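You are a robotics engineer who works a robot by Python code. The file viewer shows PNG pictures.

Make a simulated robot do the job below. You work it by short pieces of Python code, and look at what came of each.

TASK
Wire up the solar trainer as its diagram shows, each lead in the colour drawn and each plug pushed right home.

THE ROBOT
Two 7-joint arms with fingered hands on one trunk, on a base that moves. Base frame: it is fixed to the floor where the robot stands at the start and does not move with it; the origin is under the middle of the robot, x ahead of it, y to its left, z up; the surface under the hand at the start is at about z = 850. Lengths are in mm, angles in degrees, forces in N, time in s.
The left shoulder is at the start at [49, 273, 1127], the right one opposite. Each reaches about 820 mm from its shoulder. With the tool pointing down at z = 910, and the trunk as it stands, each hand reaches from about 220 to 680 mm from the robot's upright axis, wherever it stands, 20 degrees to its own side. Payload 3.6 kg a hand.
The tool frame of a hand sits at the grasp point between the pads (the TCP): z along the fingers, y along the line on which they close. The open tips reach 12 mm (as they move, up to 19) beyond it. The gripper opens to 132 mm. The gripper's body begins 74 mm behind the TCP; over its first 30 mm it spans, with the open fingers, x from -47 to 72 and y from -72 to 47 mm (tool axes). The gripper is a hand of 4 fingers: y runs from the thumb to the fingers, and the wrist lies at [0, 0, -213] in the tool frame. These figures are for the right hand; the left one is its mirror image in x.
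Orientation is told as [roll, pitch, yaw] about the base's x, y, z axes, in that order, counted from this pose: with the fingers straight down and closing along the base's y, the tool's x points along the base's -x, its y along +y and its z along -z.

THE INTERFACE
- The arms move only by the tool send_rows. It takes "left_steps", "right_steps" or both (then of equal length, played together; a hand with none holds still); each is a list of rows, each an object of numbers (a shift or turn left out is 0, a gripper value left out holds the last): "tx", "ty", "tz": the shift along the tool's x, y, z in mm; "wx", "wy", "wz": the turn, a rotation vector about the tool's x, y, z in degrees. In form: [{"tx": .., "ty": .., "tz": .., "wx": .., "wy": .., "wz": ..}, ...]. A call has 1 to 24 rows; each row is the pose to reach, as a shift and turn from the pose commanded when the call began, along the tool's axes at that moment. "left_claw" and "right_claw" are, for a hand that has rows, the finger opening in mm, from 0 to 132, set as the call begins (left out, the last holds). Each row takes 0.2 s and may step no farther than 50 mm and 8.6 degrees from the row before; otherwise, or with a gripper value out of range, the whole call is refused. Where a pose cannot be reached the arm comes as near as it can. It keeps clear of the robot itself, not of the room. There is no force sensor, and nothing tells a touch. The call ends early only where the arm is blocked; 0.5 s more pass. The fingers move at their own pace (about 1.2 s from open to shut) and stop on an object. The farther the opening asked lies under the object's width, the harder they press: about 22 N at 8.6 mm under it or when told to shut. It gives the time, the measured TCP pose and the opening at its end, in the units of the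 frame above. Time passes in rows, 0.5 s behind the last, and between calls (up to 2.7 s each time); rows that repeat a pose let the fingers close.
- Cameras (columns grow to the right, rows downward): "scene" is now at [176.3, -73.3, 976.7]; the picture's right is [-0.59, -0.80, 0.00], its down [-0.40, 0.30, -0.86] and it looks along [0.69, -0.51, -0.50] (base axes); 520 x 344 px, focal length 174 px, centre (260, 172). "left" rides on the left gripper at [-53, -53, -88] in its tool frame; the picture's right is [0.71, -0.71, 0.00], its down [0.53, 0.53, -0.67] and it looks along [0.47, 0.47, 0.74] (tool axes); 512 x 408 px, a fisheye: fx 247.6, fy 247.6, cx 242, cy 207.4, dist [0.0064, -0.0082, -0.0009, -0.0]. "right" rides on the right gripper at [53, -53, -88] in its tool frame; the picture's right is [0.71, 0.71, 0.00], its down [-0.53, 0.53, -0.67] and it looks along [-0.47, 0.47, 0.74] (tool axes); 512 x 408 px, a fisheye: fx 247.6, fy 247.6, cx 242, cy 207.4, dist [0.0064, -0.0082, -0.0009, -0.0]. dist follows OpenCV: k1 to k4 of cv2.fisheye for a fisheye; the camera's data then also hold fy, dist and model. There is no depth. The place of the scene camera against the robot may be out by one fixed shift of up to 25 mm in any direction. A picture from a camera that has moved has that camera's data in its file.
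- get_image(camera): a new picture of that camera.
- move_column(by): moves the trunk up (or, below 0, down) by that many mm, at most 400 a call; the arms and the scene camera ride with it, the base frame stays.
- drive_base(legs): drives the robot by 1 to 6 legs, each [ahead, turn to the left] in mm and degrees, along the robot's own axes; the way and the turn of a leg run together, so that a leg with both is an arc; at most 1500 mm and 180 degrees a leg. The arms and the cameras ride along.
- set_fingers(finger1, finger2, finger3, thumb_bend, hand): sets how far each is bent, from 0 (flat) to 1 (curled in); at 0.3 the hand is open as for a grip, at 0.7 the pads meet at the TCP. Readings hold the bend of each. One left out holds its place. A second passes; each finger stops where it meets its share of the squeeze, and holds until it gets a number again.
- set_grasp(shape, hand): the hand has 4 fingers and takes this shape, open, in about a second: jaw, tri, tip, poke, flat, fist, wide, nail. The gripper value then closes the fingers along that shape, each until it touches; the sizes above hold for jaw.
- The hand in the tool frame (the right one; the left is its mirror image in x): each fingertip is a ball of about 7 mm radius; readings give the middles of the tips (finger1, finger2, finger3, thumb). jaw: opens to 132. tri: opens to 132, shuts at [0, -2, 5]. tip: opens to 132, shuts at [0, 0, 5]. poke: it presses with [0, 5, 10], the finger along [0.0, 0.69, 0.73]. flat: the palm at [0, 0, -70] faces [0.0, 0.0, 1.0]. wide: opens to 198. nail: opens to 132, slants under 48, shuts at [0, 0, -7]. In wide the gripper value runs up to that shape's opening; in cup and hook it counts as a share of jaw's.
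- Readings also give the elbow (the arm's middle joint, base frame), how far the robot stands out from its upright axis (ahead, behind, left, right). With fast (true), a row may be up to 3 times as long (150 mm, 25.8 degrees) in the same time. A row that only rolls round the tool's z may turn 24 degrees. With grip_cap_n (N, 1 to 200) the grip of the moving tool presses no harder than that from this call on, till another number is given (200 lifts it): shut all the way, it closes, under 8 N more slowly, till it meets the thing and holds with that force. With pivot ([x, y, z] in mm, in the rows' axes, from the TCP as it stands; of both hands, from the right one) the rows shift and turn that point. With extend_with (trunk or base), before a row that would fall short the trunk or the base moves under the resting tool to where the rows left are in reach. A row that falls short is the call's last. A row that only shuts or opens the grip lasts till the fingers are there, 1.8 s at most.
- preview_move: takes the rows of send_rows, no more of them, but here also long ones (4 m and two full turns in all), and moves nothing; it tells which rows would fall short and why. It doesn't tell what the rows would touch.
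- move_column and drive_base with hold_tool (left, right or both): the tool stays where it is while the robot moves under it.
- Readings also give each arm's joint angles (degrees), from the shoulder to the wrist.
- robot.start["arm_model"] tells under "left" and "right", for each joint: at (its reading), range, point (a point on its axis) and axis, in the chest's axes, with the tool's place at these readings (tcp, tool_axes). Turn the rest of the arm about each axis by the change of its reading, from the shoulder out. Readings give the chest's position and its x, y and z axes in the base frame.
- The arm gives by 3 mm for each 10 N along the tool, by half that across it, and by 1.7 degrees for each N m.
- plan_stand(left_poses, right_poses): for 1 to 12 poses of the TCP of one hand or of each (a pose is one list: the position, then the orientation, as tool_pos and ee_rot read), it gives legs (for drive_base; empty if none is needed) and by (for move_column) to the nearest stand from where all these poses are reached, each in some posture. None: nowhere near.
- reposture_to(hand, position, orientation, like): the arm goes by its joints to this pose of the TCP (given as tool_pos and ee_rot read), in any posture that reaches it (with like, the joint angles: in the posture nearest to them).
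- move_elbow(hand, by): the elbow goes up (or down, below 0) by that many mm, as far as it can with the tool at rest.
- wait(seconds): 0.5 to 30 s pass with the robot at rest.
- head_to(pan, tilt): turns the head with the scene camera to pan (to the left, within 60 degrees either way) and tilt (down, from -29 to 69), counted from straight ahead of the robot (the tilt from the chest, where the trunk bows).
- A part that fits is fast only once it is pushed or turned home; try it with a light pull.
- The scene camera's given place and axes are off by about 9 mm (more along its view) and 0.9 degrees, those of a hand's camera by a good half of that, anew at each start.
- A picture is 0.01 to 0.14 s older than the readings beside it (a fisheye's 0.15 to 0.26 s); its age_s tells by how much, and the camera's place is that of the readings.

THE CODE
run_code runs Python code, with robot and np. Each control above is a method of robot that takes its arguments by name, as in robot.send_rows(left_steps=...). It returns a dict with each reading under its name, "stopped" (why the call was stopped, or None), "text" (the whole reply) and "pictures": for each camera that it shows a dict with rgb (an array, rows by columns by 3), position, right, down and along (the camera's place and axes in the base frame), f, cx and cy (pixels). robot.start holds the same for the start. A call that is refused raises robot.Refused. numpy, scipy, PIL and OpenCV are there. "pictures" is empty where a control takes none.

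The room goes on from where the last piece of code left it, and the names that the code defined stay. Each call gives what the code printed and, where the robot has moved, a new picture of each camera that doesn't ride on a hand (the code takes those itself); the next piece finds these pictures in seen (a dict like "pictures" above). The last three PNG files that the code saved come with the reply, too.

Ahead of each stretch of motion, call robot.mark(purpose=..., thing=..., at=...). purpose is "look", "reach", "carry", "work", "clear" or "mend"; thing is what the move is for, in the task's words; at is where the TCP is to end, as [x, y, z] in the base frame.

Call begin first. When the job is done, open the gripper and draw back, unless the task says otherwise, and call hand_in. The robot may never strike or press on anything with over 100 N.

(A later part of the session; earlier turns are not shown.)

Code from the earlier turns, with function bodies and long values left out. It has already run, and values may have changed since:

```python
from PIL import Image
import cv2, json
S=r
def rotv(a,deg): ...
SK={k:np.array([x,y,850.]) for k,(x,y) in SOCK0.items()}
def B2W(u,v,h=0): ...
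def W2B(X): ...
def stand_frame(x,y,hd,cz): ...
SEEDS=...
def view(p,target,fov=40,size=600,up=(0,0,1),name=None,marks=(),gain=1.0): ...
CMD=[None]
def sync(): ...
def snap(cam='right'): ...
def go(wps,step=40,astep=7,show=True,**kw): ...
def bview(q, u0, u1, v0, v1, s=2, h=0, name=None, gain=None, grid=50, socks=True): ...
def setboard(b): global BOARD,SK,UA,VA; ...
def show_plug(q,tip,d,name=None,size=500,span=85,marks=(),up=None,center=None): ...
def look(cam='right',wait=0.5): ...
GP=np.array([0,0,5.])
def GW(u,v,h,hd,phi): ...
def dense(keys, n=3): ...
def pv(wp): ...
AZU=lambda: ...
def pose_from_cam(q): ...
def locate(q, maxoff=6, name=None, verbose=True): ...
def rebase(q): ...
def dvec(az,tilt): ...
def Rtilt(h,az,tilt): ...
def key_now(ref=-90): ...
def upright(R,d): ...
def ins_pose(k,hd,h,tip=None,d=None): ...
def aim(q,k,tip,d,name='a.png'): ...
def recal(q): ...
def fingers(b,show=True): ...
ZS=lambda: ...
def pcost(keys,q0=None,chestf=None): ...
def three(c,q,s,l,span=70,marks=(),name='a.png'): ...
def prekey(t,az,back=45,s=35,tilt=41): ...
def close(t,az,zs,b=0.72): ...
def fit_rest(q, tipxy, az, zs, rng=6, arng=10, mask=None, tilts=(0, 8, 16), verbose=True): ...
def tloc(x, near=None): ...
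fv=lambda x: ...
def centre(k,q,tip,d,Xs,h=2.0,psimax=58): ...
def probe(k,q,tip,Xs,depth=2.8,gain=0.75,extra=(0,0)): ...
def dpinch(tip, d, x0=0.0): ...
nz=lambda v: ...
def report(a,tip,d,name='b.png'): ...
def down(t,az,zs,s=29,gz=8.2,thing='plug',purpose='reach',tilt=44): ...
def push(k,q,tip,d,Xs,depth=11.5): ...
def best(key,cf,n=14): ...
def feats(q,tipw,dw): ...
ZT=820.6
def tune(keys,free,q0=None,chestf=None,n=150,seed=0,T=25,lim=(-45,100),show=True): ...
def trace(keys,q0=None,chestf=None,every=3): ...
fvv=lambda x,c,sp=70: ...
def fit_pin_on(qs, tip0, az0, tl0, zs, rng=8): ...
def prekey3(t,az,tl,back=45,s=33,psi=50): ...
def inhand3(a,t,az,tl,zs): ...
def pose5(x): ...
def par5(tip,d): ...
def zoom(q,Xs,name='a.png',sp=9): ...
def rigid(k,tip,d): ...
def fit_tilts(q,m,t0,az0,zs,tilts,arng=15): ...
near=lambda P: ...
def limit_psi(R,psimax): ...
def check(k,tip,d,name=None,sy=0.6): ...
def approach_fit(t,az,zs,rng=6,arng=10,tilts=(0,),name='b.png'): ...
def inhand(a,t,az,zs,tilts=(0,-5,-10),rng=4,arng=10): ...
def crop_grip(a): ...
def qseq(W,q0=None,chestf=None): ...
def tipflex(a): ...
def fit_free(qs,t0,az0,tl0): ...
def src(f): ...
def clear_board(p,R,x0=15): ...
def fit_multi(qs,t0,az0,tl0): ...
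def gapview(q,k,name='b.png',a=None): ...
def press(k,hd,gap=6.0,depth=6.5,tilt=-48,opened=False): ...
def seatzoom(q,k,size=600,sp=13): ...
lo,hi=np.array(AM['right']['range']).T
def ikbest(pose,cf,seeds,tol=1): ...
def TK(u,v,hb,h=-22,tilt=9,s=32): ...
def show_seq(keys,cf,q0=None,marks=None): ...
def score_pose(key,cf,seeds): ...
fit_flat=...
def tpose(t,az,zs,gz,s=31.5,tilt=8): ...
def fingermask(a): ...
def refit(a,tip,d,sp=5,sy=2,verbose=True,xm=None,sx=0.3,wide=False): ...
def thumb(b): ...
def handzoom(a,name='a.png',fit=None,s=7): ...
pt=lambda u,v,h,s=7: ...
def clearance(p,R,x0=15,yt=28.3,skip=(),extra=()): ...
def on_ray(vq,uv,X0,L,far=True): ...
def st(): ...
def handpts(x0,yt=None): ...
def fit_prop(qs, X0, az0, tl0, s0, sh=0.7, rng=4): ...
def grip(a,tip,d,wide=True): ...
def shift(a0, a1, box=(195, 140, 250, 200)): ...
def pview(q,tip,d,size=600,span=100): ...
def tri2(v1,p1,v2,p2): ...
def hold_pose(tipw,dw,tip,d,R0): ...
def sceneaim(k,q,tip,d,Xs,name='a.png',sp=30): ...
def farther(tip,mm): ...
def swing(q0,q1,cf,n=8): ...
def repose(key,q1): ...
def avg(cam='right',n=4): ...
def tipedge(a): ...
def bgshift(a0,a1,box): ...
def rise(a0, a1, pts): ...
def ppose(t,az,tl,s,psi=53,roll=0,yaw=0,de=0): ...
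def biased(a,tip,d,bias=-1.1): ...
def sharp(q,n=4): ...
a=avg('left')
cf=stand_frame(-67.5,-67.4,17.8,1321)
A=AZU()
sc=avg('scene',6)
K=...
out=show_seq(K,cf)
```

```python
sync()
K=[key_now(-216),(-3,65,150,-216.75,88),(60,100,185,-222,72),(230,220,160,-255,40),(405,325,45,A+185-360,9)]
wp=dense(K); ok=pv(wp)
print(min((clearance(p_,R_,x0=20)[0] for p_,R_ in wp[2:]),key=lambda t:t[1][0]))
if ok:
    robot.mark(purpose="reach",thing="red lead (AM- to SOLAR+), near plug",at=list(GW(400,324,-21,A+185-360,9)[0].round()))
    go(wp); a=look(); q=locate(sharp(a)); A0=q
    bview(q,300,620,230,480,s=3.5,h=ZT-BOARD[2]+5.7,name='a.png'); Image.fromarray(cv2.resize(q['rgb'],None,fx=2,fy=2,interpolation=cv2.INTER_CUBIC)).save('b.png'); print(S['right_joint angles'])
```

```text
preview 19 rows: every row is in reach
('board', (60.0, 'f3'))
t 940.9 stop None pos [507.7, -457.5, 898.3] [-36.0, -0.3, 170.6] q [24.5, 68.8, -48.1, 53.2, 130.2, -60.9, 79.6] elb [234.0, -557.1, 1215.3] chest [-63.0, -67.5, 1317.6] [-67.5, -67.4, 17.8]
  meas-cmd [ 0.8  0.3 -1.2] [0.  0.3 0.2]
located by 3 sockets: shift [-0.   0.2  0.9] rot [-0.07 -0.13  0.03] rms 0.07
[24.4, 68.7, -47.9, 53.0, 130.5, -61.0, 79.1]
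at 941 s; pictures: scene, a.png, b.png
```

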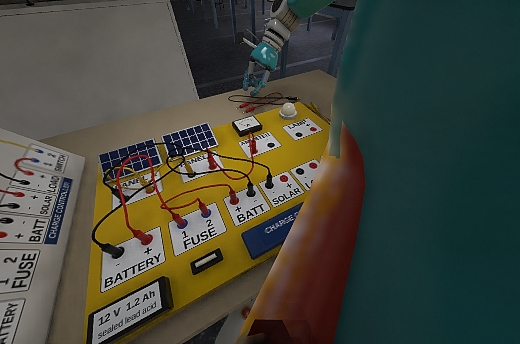

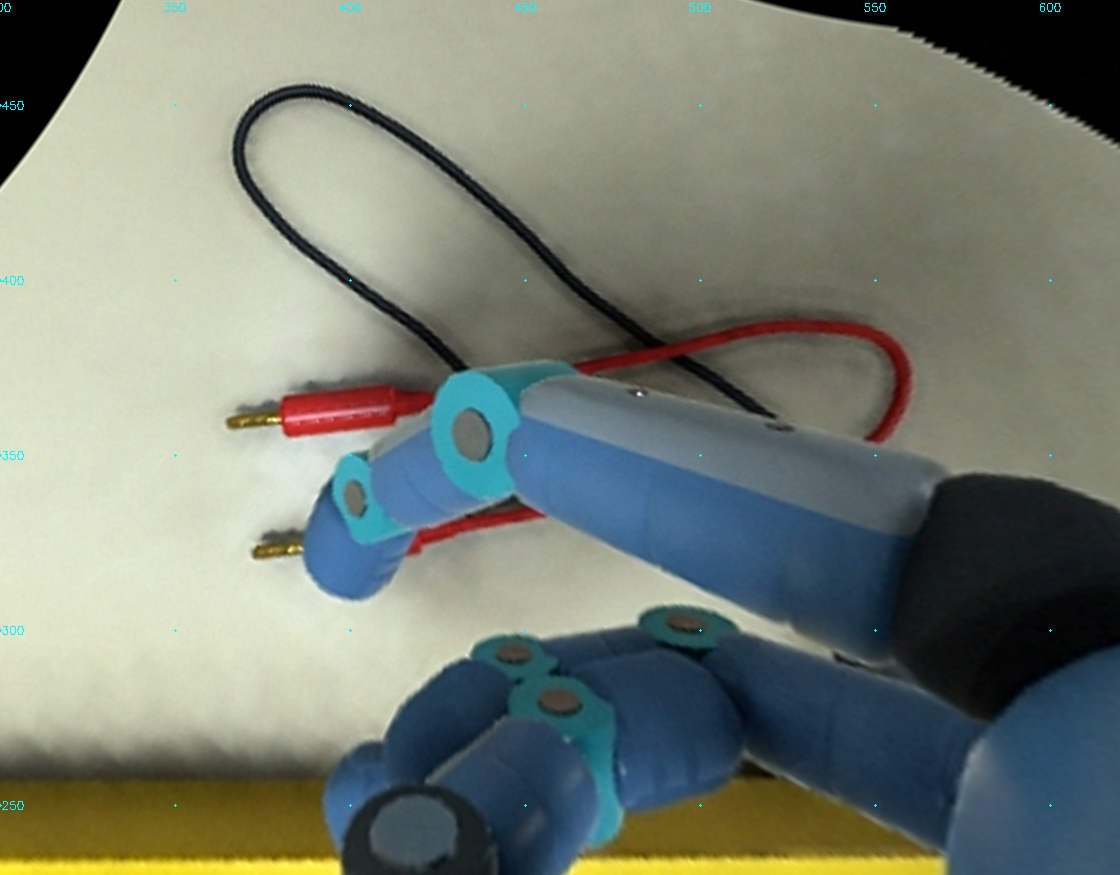

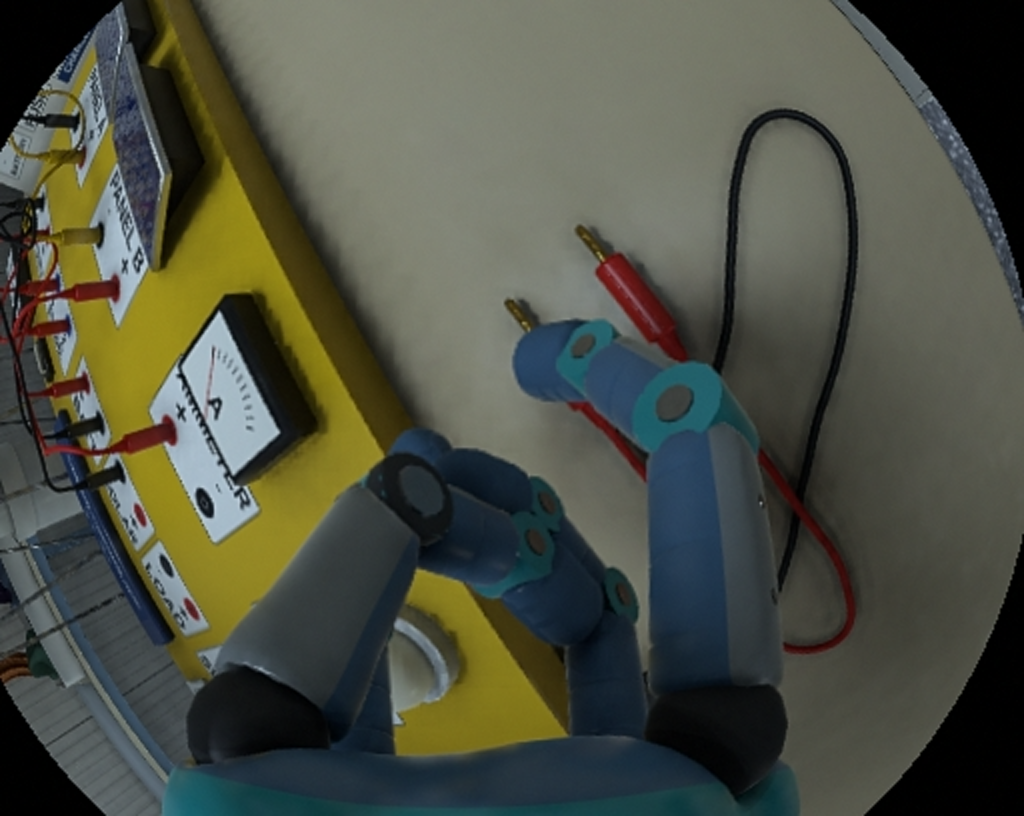

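```python
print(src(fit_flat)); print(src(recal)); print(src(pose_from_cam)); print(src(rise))
rebase(q); t=B2W(372,322.5,ZT-BOARD[2]+5.69); az=A+186
p_,R_=ppose(t,az,0,30,psi=54,de=16)
print(W2B(p_+R_@GP).round(1),clearance(p_,R_,x0=20))
go([(p_,R_)],step=25); a=look(); q=locate(sharp(a)); A1=q
f_,t,az,tl=fit_rest(q,t,az,ZT,rng=4,arng=5,mask=fingermask(a),tilts=(0,)); print(W2B(t).round(1),az-A)
show_plug(q,t,dvec(az,tl),'b.png',size=500,span=90)
pos,R=pose_from_cam(q); print('G',W2B(pos+R@GP).round(1),'tip in tool',(R.T@(t-pos)).round(1),(R.T@dvec(az,0)).round(3))
```

```text
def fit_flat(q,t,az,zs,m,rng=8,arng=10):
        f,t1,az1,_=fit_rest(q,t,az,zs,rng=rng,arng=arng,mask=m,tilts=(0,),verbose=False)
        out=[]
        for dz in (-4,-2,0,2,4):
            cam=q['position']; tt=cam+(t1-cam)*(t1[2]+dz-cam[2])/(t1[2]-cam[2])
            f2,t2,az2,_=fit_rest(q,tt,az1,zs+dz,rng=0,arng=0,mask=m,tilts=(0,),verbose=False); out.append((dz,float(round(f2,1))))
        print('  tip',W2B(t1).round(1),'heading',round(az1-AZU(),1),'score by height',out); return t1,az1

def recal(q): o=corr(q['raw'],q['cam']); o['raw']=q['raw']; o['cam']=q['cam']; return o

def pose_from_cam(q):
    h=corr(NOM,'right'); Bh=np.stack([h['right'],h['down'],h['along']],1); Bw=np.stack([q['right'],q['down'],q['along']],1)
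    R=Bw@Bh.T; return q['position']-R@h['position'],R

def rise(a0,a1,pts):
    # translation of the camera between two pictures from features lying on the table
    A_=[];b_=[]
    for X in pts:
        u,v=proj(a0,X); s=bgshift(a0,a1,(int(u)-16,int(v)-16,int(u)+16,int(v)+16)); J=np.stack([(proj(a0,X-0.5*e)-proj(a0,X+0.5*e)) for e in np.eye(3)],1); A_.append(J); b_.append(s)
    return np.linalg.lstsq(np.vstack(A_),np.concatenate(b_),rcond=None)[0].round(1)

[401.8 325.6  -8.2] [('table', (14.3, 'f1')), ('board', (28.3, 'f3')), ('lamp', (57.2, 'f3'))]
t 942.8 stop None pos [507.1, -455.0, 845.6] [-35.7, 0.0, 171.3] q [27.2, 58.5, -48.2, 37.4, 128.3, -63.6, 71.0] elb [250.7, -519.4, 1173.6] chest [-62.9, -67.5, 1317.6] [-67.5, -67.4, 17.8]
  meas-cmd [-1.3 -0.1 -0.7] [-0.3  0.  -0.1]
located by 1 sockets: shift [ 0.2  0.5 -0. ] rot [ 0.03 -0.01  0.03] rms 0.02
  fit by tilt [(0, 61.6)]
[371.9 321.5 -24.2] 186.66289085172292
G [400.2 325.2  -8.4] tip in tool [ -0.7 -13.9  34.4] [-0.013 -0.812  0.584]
at 943 s; pictures: scene, b.png
```

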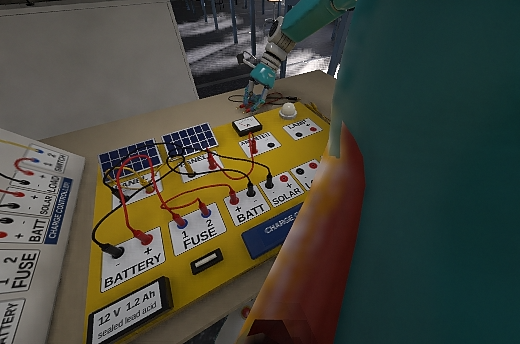

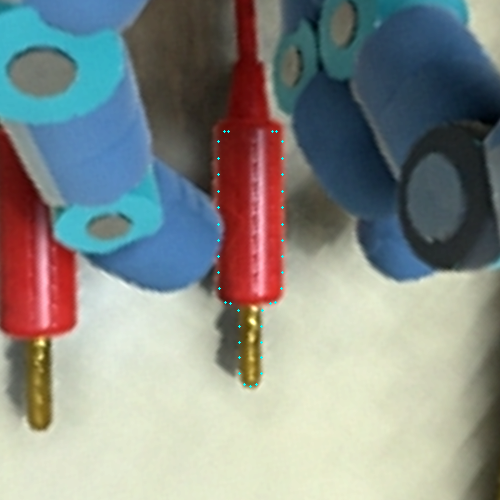

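```python
rebase(q); p_,R_=ppose(t,az,0,29,psi=54,de=2.5)
go([(p_,R_)],step=8); a=look(); q=locate(sharp(a)); A2=q; pos,R=pose_from_cam(q)
print('G over table',round((pos+R@GP)[2]-ZT,1)); 
f_,t2,az2,tl=fit_rest(q,t,az,ZT,rng=2,arng=5,mask=fingermask(a),tilts=(0,)); print(W2B(t2).round(1),az2-A, 'moved',(t2-t).round(1))
TIP,DIR=R.T@(t2-pos),R.T@dvec(az2,0); print(par5(TIP,DIR).round(1)); st()
report(a,TIP,DIR)
```

```text
t 944.4 stop None pos [507.4, -454.7, 833.6] [-36.1, 0.3, 171.8] q [29.3, 53.6, -47.7, 27.4, 128.1, -66.4, 65.3] elb [260.6, -494.5, 1163.4] chest [-62.1, -67.4, 1321.5] [-67.5, -67.4, 17.8]
  meas-cmd [-0.6 -1.1  0.8] [ 0.1 -0.3 -0.3]
located by 1 sockets: shift [ 0.4  0.4 -0.6] rot [0.04 0.03 0.03] rms 0.03
G over table 8.8
  fit by tilt [(0, 61.9)]
[372.2 322.2 -24.2] 186.7770701175802 moved [ 0.6 -0.5  0. ]
[29.5  3.1  0.5 53.9 -0.5]
[[20.1, 0.0, 6.6], [0.4, -6.3, -22.2], [-20.6, -0.4, 5.1], [-0.3, 23.6, -38.6]] [0.62, 0.87, 0.62, 1.0]
  along 29.5 offset x 0.5 dpinch 4.1 psi 54.0 tips [20.1, 0.0, 6.6] [-20.6, -0.4, 5.1] half 20.35
at 945 s; pictures: scene, b.png
```

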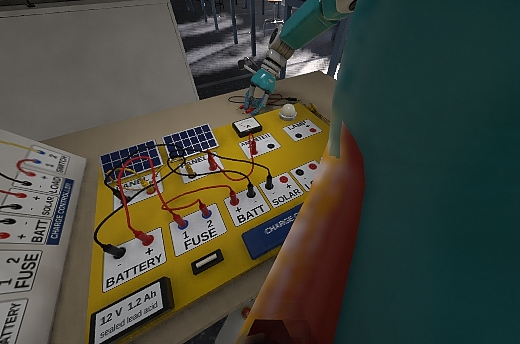

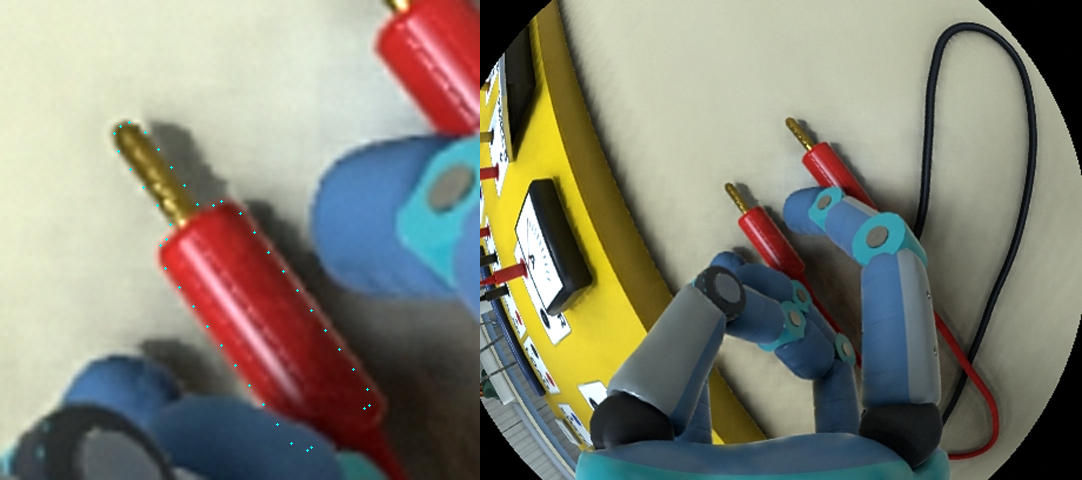

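```python
fingers(0.698); a0=snap('right')
robot.mark(purpose="carry",thing="red lead's near plug, to the ammeter's edge for a deeper pinch",at=list(GW(286,205,15,A+195-360,38)[0].round()))
p_,R_=CMD[0]; go([(p_+[0,0,14],R_)],step=7,show=False); a=look(wait=0.5); st()
print(tipedge(a),shift(a0,a)); TIP,DIR=grip(a,TIP,DIR)
```

```text
tips [13.3, -0.1, 5.8] [-15.3, 0.0, 6.0]
[[13.5, 0.2, 7.4], [0.4, -6.3, -22.2], [-15.3, 0.0, 6.0], [0.1, 22.9, -38.1]] [0.65, 0.87, 0.65, 1.0]
(268, 335) [0.73 0.12]
  refit along,delta,x,psi,yaw [30.5  7.7 -0.9 43.1  2.8] tip [  0.6 -15.2  32.5] score 37.7
  along 30.5 offset x -0.9 dpinch 6.0 psi 43.0 tips [13.5, 0.2, 7.4] [-15.3, 0.0, 6.0] half 14.4
at 948 s; pictures: scene, b.png
```

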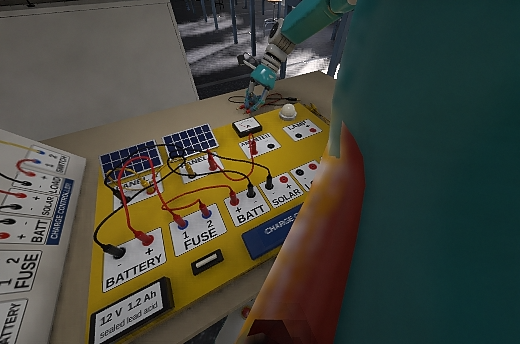

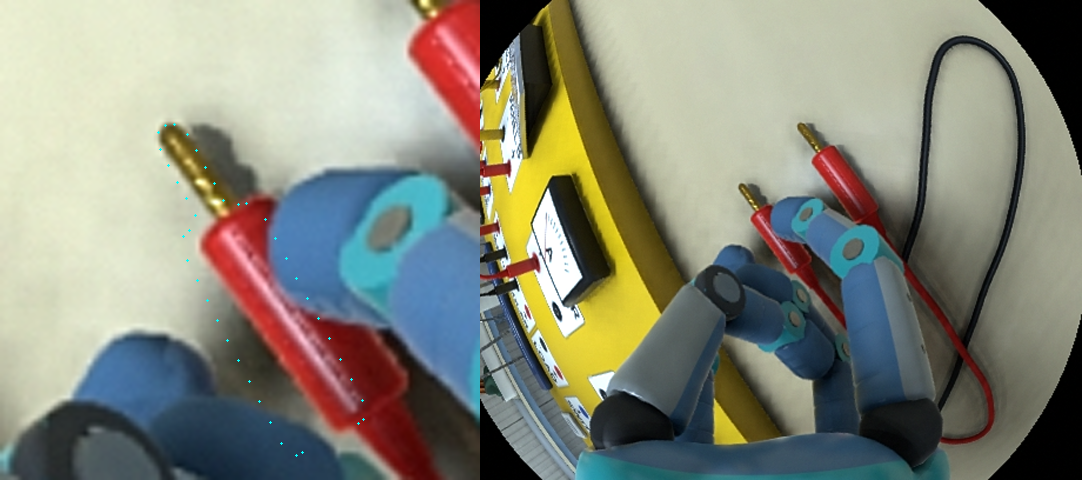

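```python
for nm,aa in (('open',A2),('closed',locate(a0,verbose=False)),('lifted',locate(sharp(a),verbose=False))):
    pos,R=pose_from_cam(aa); print(nm,'G over table',round((pos+R@GP)[2]-ZT,1),W2B(pos+R@GP).round(1))
    fit_flat(aa,t2,az2,ZT,fingermask(aa),rng=4,arng=5)
print('cmd',round((CMD[0][0]+CMD[0][1]@GP)[2]-ZT,1))
def cr(aa): return cv2.resize(aa['rgb'][125:265,180:320],None,fx=3.5,fy=3.5,interpolation=cv2.INTER_CUBIC)
Image.fromarray(np.hstack([cr(A2),cr(a0),cr(a)])).save('a.png')
sc=avg('scene',6); im,vq=view(sc,t2+[0,0,10],9,700,gain=1.8); Image.fromarray(im).save('b.png')
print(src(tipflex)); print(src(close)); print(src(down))
```

```text
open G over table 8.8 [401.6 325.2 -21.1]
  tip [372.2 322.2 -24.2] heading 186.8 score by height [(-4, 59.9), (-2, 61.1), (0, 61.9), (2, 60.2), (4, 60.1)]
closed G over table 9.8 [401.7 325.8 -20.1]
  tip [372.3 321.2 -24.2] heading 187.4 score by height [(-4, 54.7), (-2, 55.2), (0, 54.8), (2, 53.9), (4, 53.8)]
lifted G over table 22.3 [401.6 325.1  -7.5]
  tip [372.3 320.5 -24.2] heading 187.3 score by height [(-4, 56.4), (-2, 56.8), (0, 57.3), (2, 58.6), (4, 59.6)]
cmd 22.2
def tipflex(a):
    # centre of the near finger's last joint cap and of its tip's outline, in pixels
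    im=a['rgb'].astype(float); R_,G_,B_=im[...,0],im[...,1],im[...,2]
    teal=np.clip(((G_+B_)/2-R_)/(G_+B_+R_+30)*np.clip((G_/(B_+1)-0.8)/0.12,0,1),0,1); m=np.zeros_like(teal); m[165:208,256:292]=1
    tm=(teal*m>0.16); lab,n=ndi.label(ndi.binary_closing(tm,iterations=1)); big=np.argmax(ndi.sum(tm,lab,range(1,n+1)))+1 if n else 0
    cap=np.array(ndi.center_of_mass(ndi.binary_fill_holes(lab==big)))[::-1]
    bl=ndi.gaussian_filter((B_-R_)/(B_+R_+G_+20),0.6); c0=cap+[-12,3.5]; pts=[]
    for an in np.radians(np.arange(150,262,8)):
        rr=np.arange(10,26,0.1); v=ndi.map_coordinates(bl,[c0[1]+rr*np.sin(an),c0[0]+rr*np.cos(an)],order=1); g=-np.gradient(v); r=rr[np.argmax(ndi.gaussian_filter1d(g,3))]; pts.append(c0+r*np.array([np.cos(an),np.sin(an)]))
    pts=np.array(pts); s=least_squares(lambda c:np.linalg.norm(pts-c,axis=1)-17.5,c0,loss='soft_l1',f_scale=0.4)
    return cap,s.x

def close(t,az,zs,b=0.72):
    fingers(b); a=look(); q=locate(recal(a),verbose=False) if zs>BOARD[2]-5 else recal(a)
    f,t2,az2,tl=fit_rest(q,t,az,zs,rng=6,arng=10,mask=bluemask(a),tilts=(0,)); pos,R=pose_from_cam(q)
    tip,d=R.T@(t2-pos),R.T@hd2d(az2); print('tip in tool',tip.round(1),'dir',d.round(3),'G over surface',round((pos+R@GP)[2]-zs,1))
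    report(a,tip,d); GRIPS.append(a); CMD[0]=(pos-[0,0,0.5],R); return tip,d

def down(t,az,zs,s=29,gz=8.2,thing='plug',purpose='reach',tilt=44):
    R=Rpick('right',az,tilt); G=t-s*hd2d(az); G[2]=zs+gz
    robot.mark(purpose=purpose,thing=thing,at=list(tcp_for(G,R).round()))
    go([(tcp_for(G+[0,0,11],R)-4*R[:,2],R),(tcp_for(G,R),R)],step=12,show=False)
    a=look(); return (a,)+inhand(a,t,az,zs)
at 948 s; pictures: a.png, b.png
```

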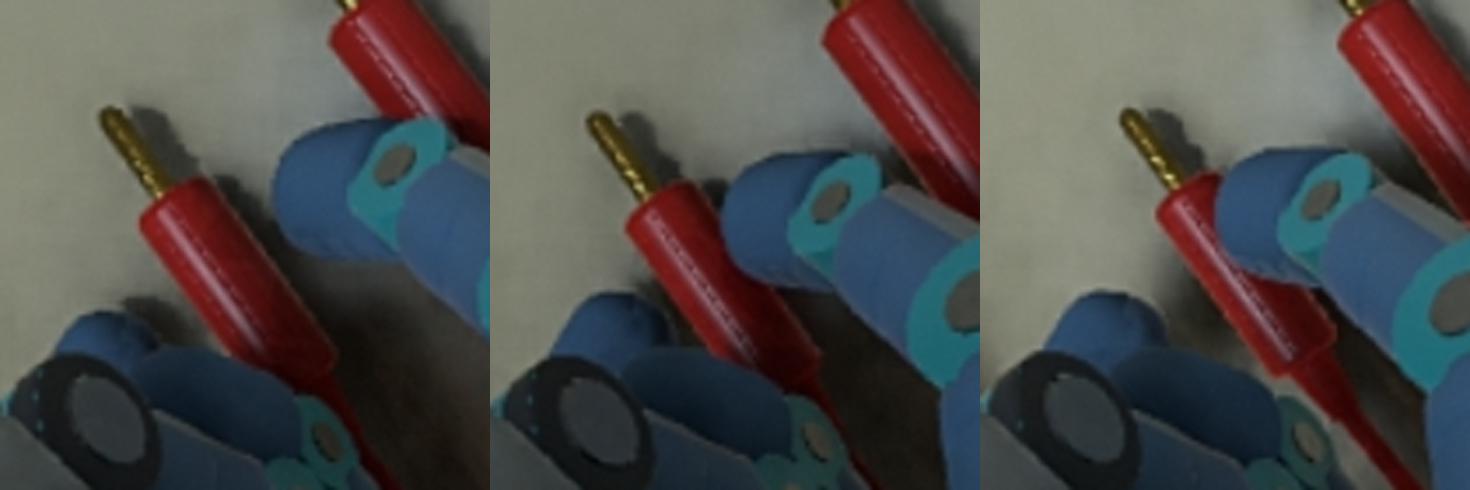

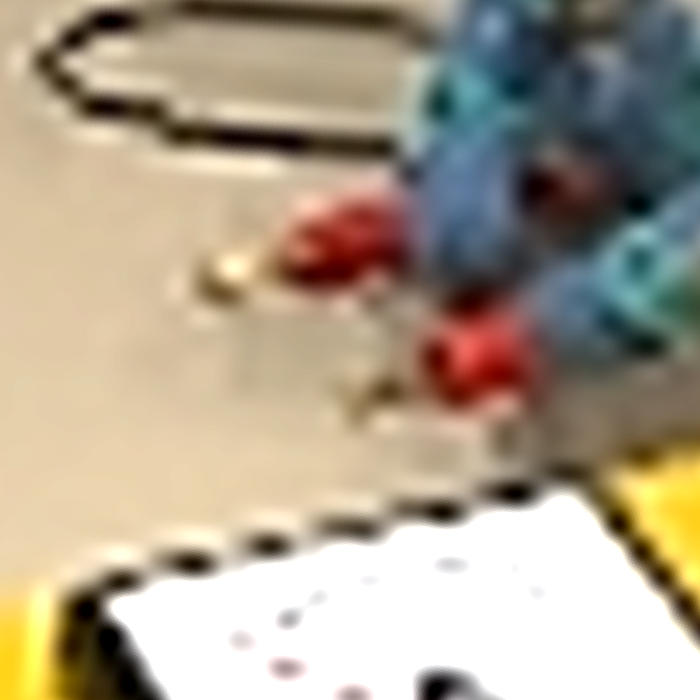

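```python
robot.mark(purpose="mend",thing="red lead's near plug, grip again",at=list((CMD[0][0]-[0,0,12]).round()))
p_,R_=CMD[0]; go([(p_-[0,0,12.2]-0.6*R_[:,0]*(-1),R_)],step=7,show=False); a=look(); q=locate(sharp(a),verbose=False); pos,R=pose_from_cam(q); A2=q
print('G over table',round((pos+R@GP)[2]-ZT,1)); 
f_,t2,az2,tl=fit_rest(q,t2,az2,ZT,rng=2,arng=5,mask=fingermask(a),tilts=(0,)); print(W2B(t2).round(1),az2-A)
TIP,DIR=R.T@(t2-pos),R.T@dvec(az2,0); print(par5(TIP,DIR).round(1))
fingers(0.698); a0=avg('right',2); q=locate(snap('right'),verbose=False); pos,R=pose_from_cam(q); print('G over table',round((pos+R@GP)[2]-ZT,1)); st(); print(tipedge(a0)); report(a0,TIP,DIR)
```

```text
G over table 10.1
  fit by tilt [(0, 54.6)]
[372.3 319.  -24.2] 186.78052285810014
[28.7  4.4 -1.4 53.8 -0.2]
  tips [10.7, -0.1, 7.2] [-8.5, -0.4, 7.3]
G over table 10.4
[[10.7, -0.1, 7.2], [0.4, -6.3, -22.2], [-8.5, -0.4, 7.3], [-0.5, 23.6, -37.2]] [0.66, 0.87, 0.67, 1.0]
(246, 310)
  along 28.7 offset x -1.4 dpinch 1.7 psi 54.0 tips [10.7, -0.1, 7.2] [-8.5, -0.4, 7.3] half 9.6
at 951 s; pictures: scene, b.png
```

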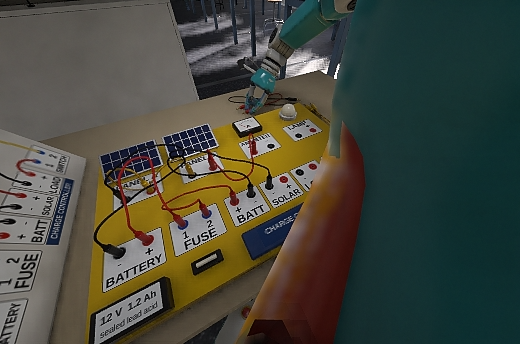

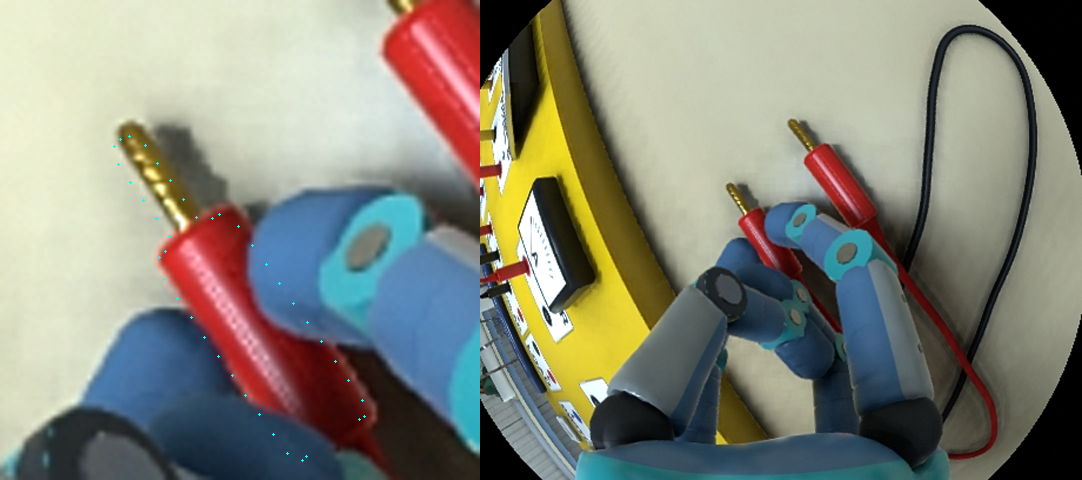

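```python
robot.mark(purpose="carry",thing="red lead's near plug, to the ammeter's edge for a deeper pinch",at=list(GW(286,205,15,A+195-360,38)[0].round()))
p_,R_=CMD[0]; go([(p_+[0,0,20],R_)],step=7,show=False); a=avg('right',3); st()
print(tipedge(a),shift(a0,a)); TIP,DIR=grip(a,TIP,DIR); A3=a
```

```text
[[12.1, -0.3, 6.9], [0.4, -6.3, -22.2], [-9.5, -0.1, 6.1], [-0.5, 23.6, -37.2]] [0.66, 0.87, 0.68, 1.0]
(254, 310) [ 1.44 -0.23]
  refit along,delta,x,psi,yaw [28.4  2.6  1.8 56.4 -1.6] tip [  1.  -22.2  22.9] score 59.3
  along 28.3 offset x 1.8 dpinch 6.2 psi 56.0 tips [12.1, -0.3, 6.9] [-9.5, -0.1, 6.1] half 10.8
at 952 s; pictures: scene, b.png
```

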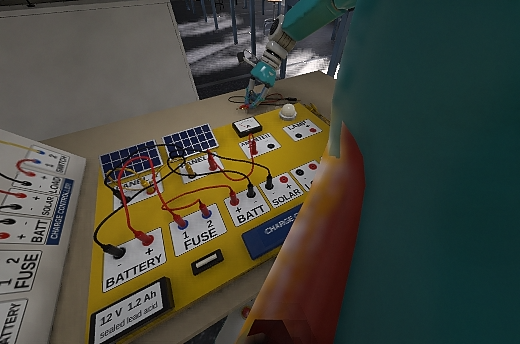

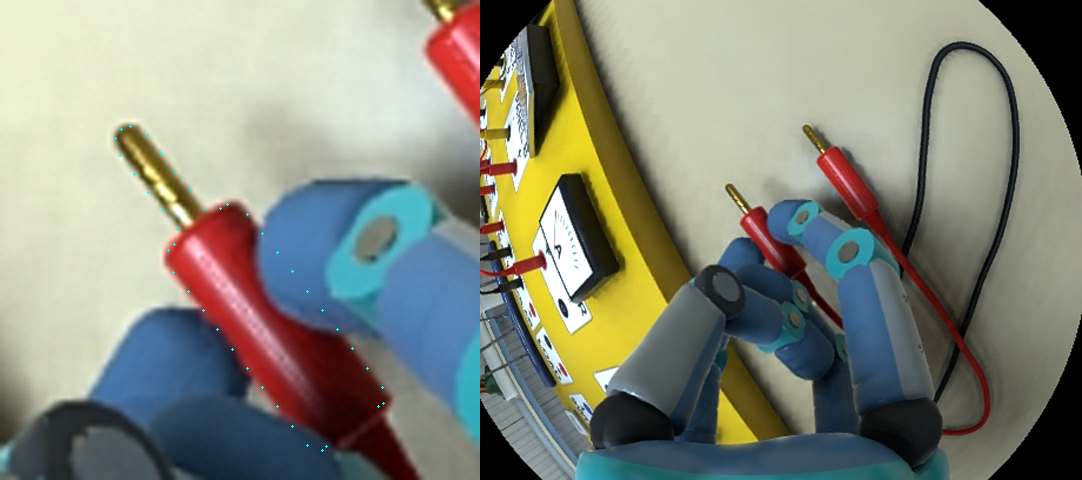

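```python
k0=key_now(-280); print(np.round(k0))
K=[k0,(398,318,30,A+188-360,14),(360,265,62,A+207-360,32)]
go(dense(K),step=22,astep=5); a=avg('right',3); st(); print(tipedge(a),shift(A3,a)); T1,D1=grip(a,TIP,DIR); A4=a
sc=avg('scene',4); im,vq=view(sc,B2W(450,320,0),32,800,gain=1.5); Image.fromarray(im).save('a.png')
```

```text
[ 401.  326.    0. -278.    9.]
t 954.4 stop None pos [459.6, -399.6, 916.9] [-13.4, -0.2, -167.9] q [35.0, 77.7, -62.7, 86.2, 98.5, -56.6, 104.3] elb [249.1, -564.0, 1267.1] chest [-62.4, -67.4, 1319.0] [-67.5, -67.4, 17.8]
  meas-cmd [-1.3 -2.3 -0.4] [ 0.3  0.3 -0.3]
[[12.1, -0.3, 6.9], [0.4, -6.3, -22.2], [-7.6, 0.0, 6.0], [-0.5, 23.6, -37.2]] [0.66, 0.87, 0.68, 1.0]
(255, 312) [0.02 0.15]
  refit along,delta,x,psi,yaw [28.8  2.2  2.3 63.3 -2. ] tip [  1.3 -24.7  19.9] score 56.4
  along 28.7 offset x 2.3 dpinch 6.7 psi 63.0 tips [12.1, -0.3, 6.9] [-7.6, 0.0, 6.0] half 9.85
at 954 s; pictures: scene, b.png, a.png
```

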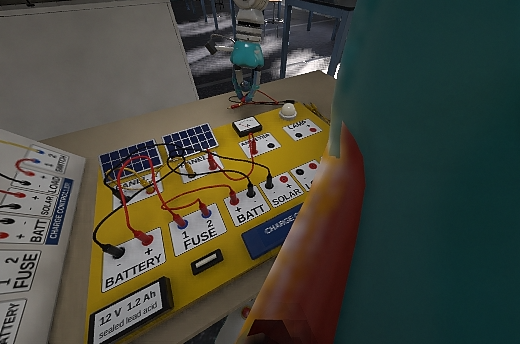

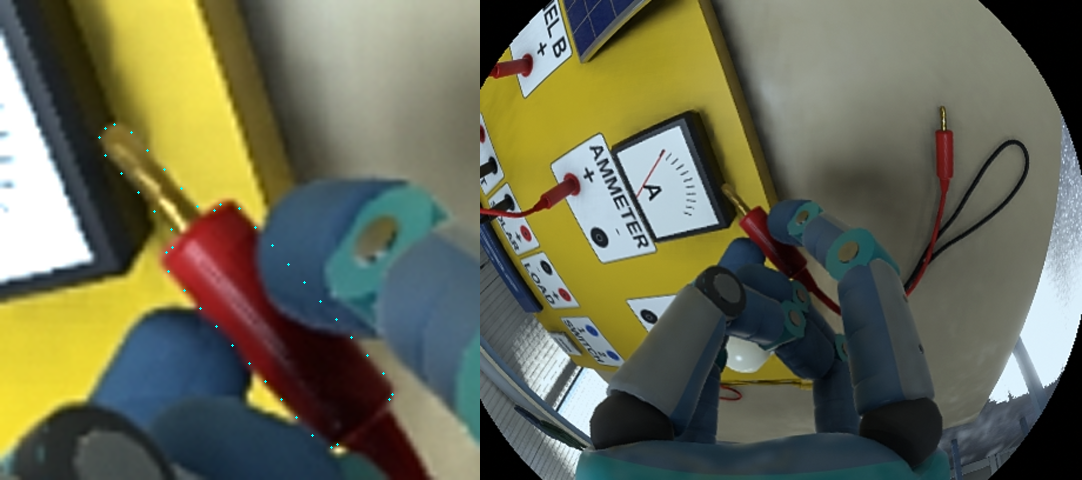

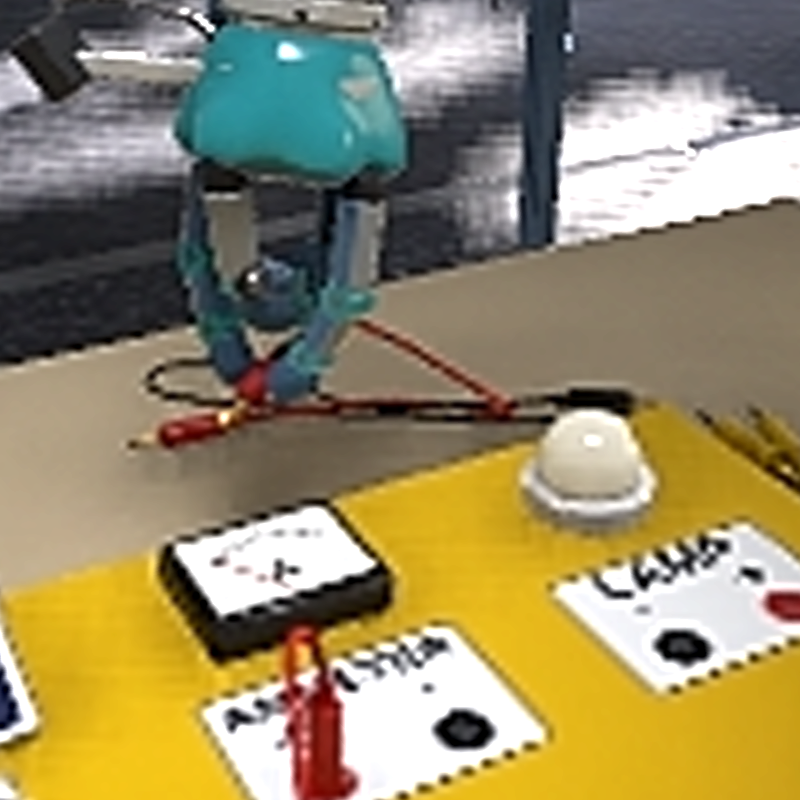

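```python
TIP,DIR=(TIP+T1)/2,(DIR+D1)/np.linalg.norm(DIR+D1)
k='AM-'; hd=A+10
k0=key_now(-260)
K=[k0,(348,222,92,A+255-360,50),(352,175,100,A+315-360,72),(362,130,80,A+360-360,92),(363,112,55,hd,99)]
out=show_seq(K,cf); wp=dense(K)+[ins_pose(k,hd,14)]
print([clearance(p_,R_,x0=11)[0] for p_,R_ in wp[::3]+wp[-1:]]); print(pv(wp))
pi_,Ri_=ins_pose(k,hd,-8); print(clearance(pi_,Ri_,x0=11), np.degrees(np.arccos(-Ri_[2,2])))
```

```text
[ 348  222   92 -210   50] [ 41  82 -69 110  70 -63  91] min|q6| 58 step 4 err 0 margin 34 elbow [577 105 448]
    [ 352  175  100 -150   72] [ 29  96 -76 129  29 -32  65] min|q6| 32 step 5 err 0 margin 15 elbow [628  59 492]
    [ 362  130   80 -105   92] [  0  93 -54 109  -8  21  55] min|q6| 0 step 7 err 0 margin 16 elbow [656  24 462]
    [363 112  55 -95  99] [ -1  85 -54  98 -12  37  48] min|q6| 29 step 8 err 0 margin 40 elbow [653  21 419]
[('ammeter', (42.1, 'f3')), ('ammeter', (54.2, 'f3')), ('ammeter', (63.6, 'f1')), ('ammeter', (67.8, 'f1')), ('ammeter', (70.9, 'f1')), ('ammeter', (72.4, 'f1')), ('AM+', (67.3, 'f1')), ('AM+', (56.9, 'f1')), ('AM+', (45.0, 'f1')), ('lamp', (19.8, 'palm'))]
  preview 28 rows: every row is in reach
True
[('board', (1.0, 'camera')), ('lamp', (7.7, 'palm')), ('ammeter', (18.7, 'f3'))] 59.875777987895766
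at 954 s; pictures: scene
```

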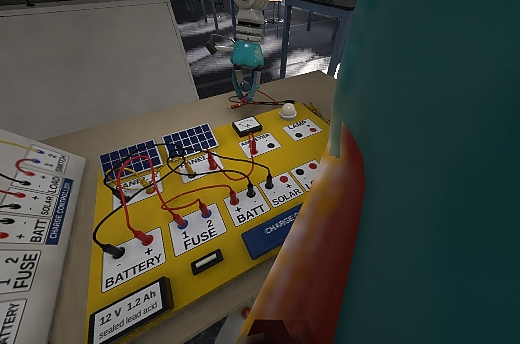

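```python
def ins2(k,hd,h,psimax=56):
    R=upright(Rtilt('right',hd,-45),DIR); ps=np.degrees(np.arccos(-R[2,2]))
    if ps>psimax: R=rotv(np.cross(R[:,2],[0,0,-1.]),ps-psimax)@R
    return SK[k]+[0,0,h]-R@TIP,R
hd=A+6
K=[k0,(348,222,88,A+255-360,50),(352,175,95,A+315-360,72),(362,130,78,A+355-360,92),(363,112,55,hd,99)]
wp=dense(K)+[ins2(k,hd,14)]
robot.mark(purpose="carry",thing="red plug to AM-",at=list(ins2(k,hd,0)[0].round()))
go(wp,step=25,astep=6.5); a=look(); st(); print(tipedge(a),shift(A4,a)); q=locate(sharp(a)); T1,D1=grip(a,TIP,DIR,wide=False); Xs=aim(q,k,TIP,DIR,'a.png'); sceneaim(k,q,TIP,DIR,Xs,'c.png',sp=45)
```

```text
t 961.1 stop None pos [309.9, -368.6, 895.2] [56.1, 1.4, -8.4] q [-10.3, 78.9, -42.4, 95.3, -17.9, 38.5, 52.9] elb [125.4, -621.8, 1243.1] chest [-61.3, -66.5, 1320.4] [-67.5, -67.4, 17.8]
  meas-cmd [-1.4 -3.7 -0.6] [ 0.1 -0.3  0.1]
[[5.6, 0.2, 4.2], [0.4, -6.3, -22.2], [-7.9, 0.2, 5.1], [0.6, 22.0, -38.7]] [0.71, 0.87, 0.69, 1.0]
(-11, 180) [ 0.3  -0.88]
located by 2 sockets: shift [-1.   0.5 -0.9] rot [ 0.04  0.01 -0.  ] rms 0.01
  refit along,delta,x,psi,yaw [29.4  8.3 -1.2 56.4 -3.2] tip [ -2.9 -19.9  28.2] score 32.0
  along 29.5 offset x -1.2 dpinch 5.9 psi 56.0 tips [5.6, 0.2, 4.2] [-7.9, 0.2, 5.1] half 6.75
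pin - hole [-1.66 -2.08 12.75] lean [-0.3 -3.8]
px per mm 7.8 right is [-0.73 -0.69  0.  ]
at 962 s; pictures: scene, b.png, a.png, c.png
```

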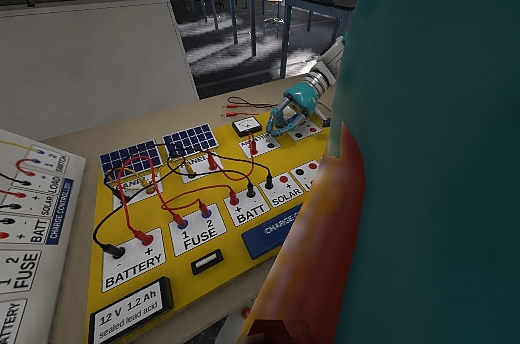

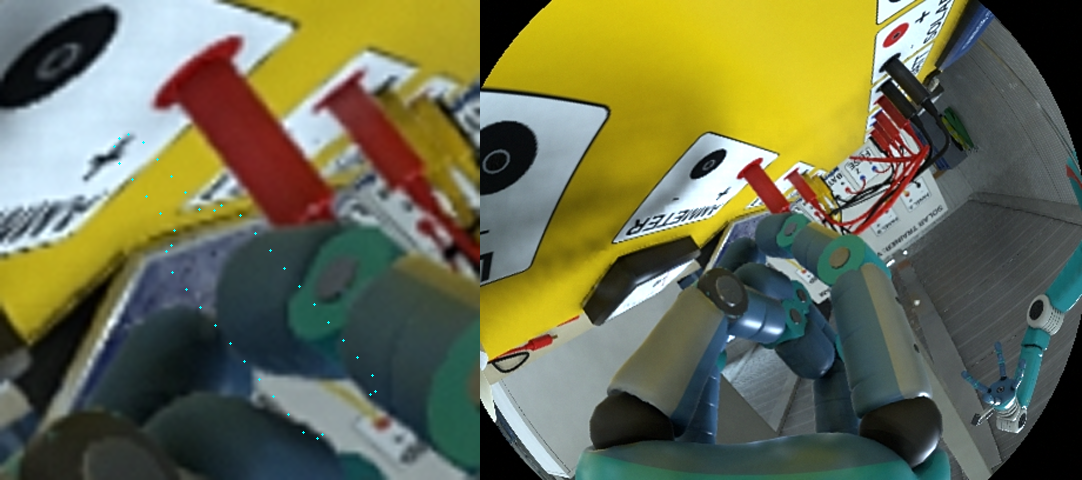

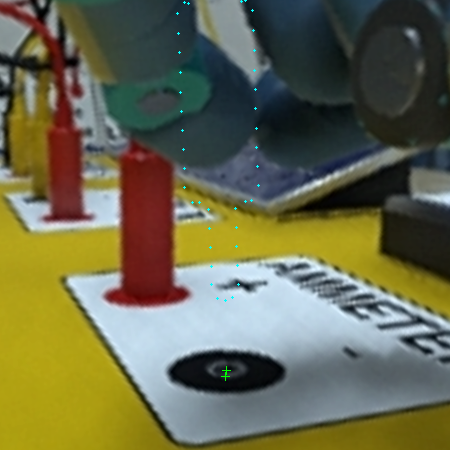

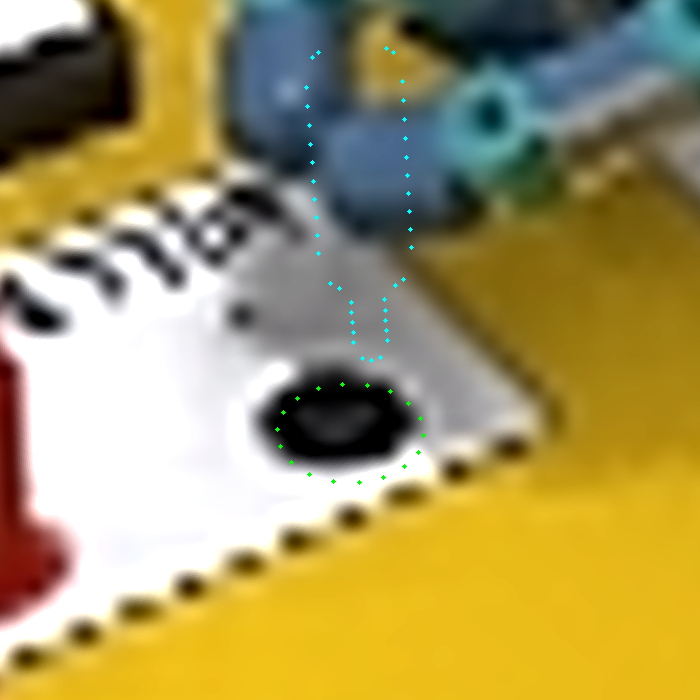

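```python
sc=avg('scene',8); im,vq=view(sc,B2W(420,330,-25),30,1000,gain=1.5); Image.fromarray(im).save('a.png')
bview(sc,250,700,230,520,s=2.6,h=ZT-BOARD[2]+5,name='b.png')
aa=avg('right',5); im,vq=view(aa,B2W(380,330,-10),60,900,gain=1.5); Image.fromarray(im).save('c.png')
```

```text
at 962 s; pictures: a.png, b.png, c.png
```

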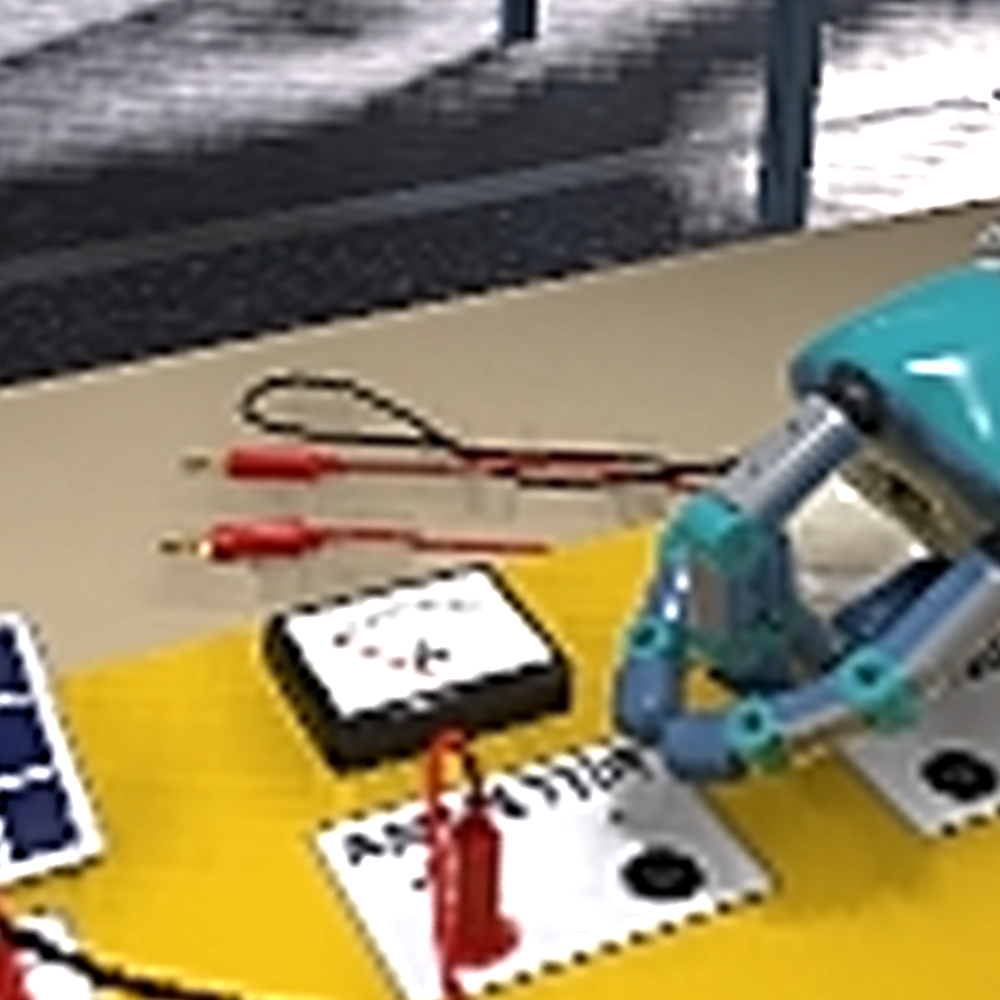

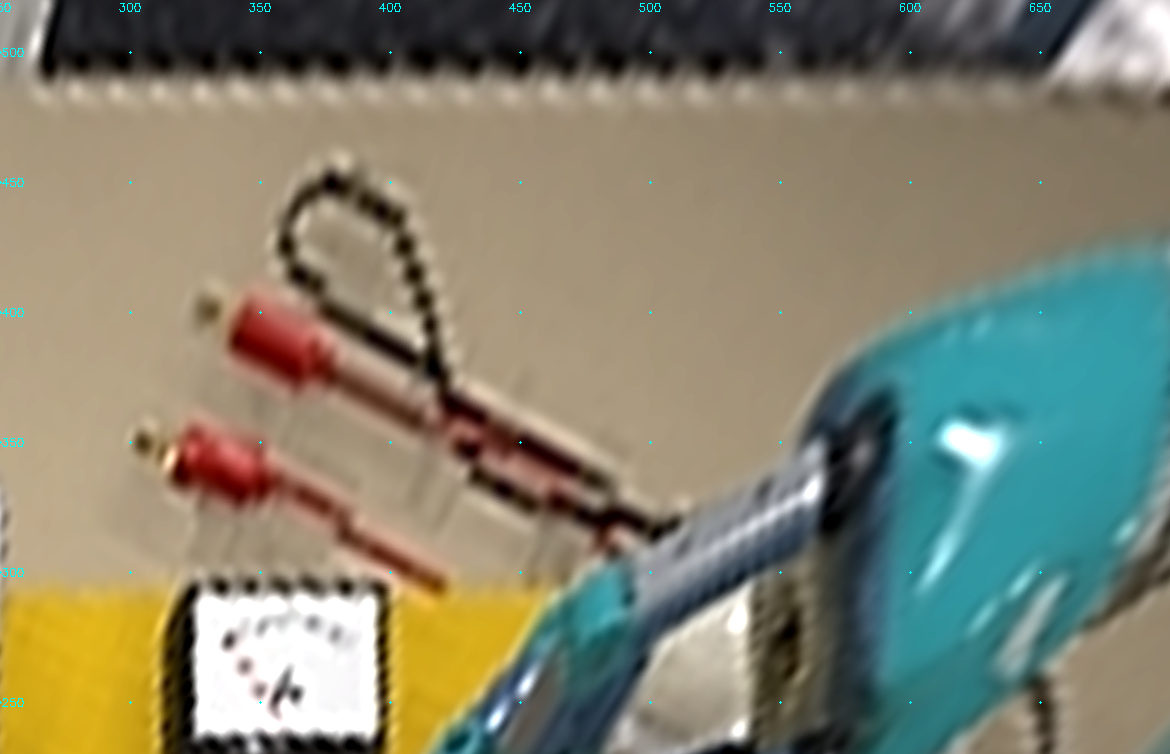

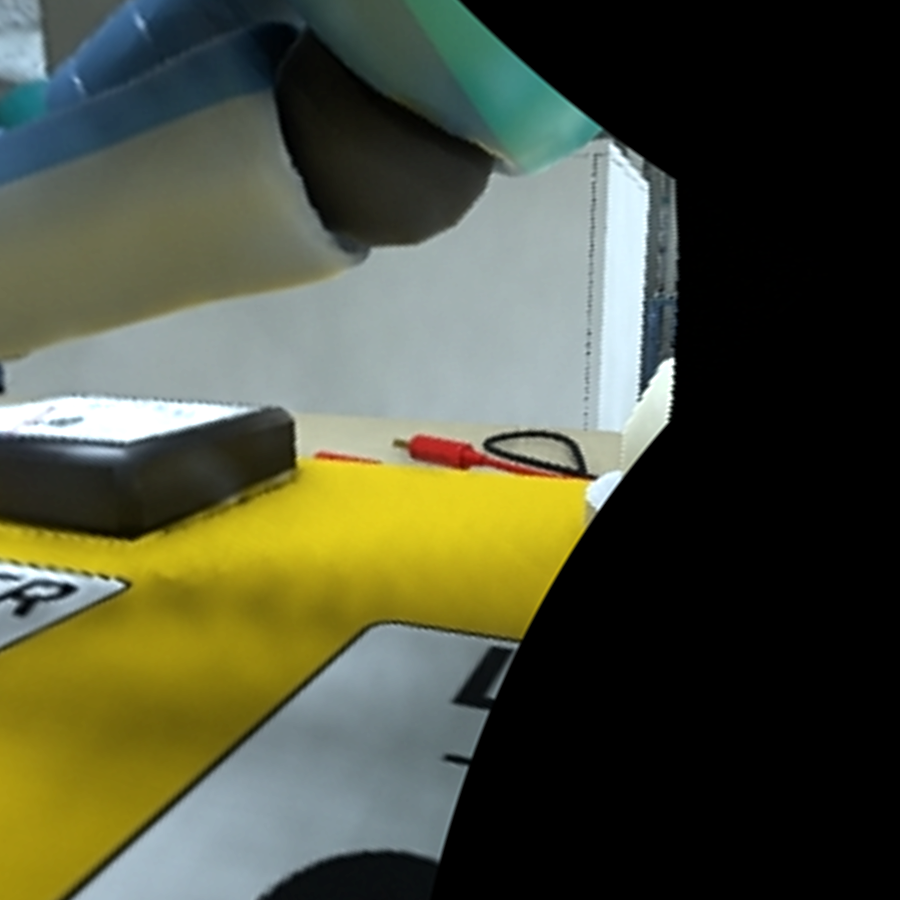

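```python
rebase(q); k0=key_now(-100); print(np.round(k0))
robot.mark(purpose="mend",thing="red lead's near plug, pick it up again",at=list(GW(330,338,-20,A+160-360,9)[0].round()))
fingers(0.628,False)
K=[k0,(363,118,70,A-2,95),(352,175,95,A+315-360,72),(345,240,85,A+245-360,42),(338,325,35,A+175-360,14),(332,338,2,A+161-360,9)]
out=show_seq(K,cf); wp=dense(K); print(min((clearance(p_,R_,x0=20)[0] for p_,R_ in wp),key=lambda t:t[1][0]))
if pv(wp):
    go(wp,astep=8); a=look(); q=locate(sharp(a)); A0=q
    bview(q,250,570,230,480,s=3.5,h=ZT-BOARD[2]+5.7,name='a.png'); Image.fromarray(cv2.resize(q['rgb'],None,fx=2,fy=2,interpolation=cv2.INTER_CUBIC)).save('b.png')
```

```text
[366. 111.  41. -98. 101.]
    [ 363  118   70 -107   95] [-14  87 -40 108 -14  22  57] min|q6| 22 step 8 err 0 margin 36 elbow [671  -3 435]
    [ 352  175   95 -150   72] [ 30  95 -77 128  28 -32  65] min|q6| 4 step 12 err 0 margin 16 elbow [627  60 488]
    [ 345  240   85 -220   42] [ 44  79 -70  99  84 -62  87] min|q6| 38 step 6 err 0 margin 16 elbow [564 113 440]
    [ 338  325   35 -290   14] [ 29  69 -57  67 119 -44 106] min|q6| 44 step 4 err 0 margin 45 elbow [562  96 374]
    [ 332  338    2 -304    9] [ 25  64 -53  65 121 -33 112] min|q6| 33 step 4 err 0 margin 43 elbow [559  84 344]
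('table', (24.5, 'f1'))
  preview 34 rows: right hand would fall short: row 21, 22, 23, 24 (row 21: joint 7 at its end (1 is at the shoulder); short by 6.0 mm and 102.0 degrees; another posture of the arm reaches the last pose; with extend_with the robot looks for a place from which the rows are in rea
at 962 s; pictures: scene
```

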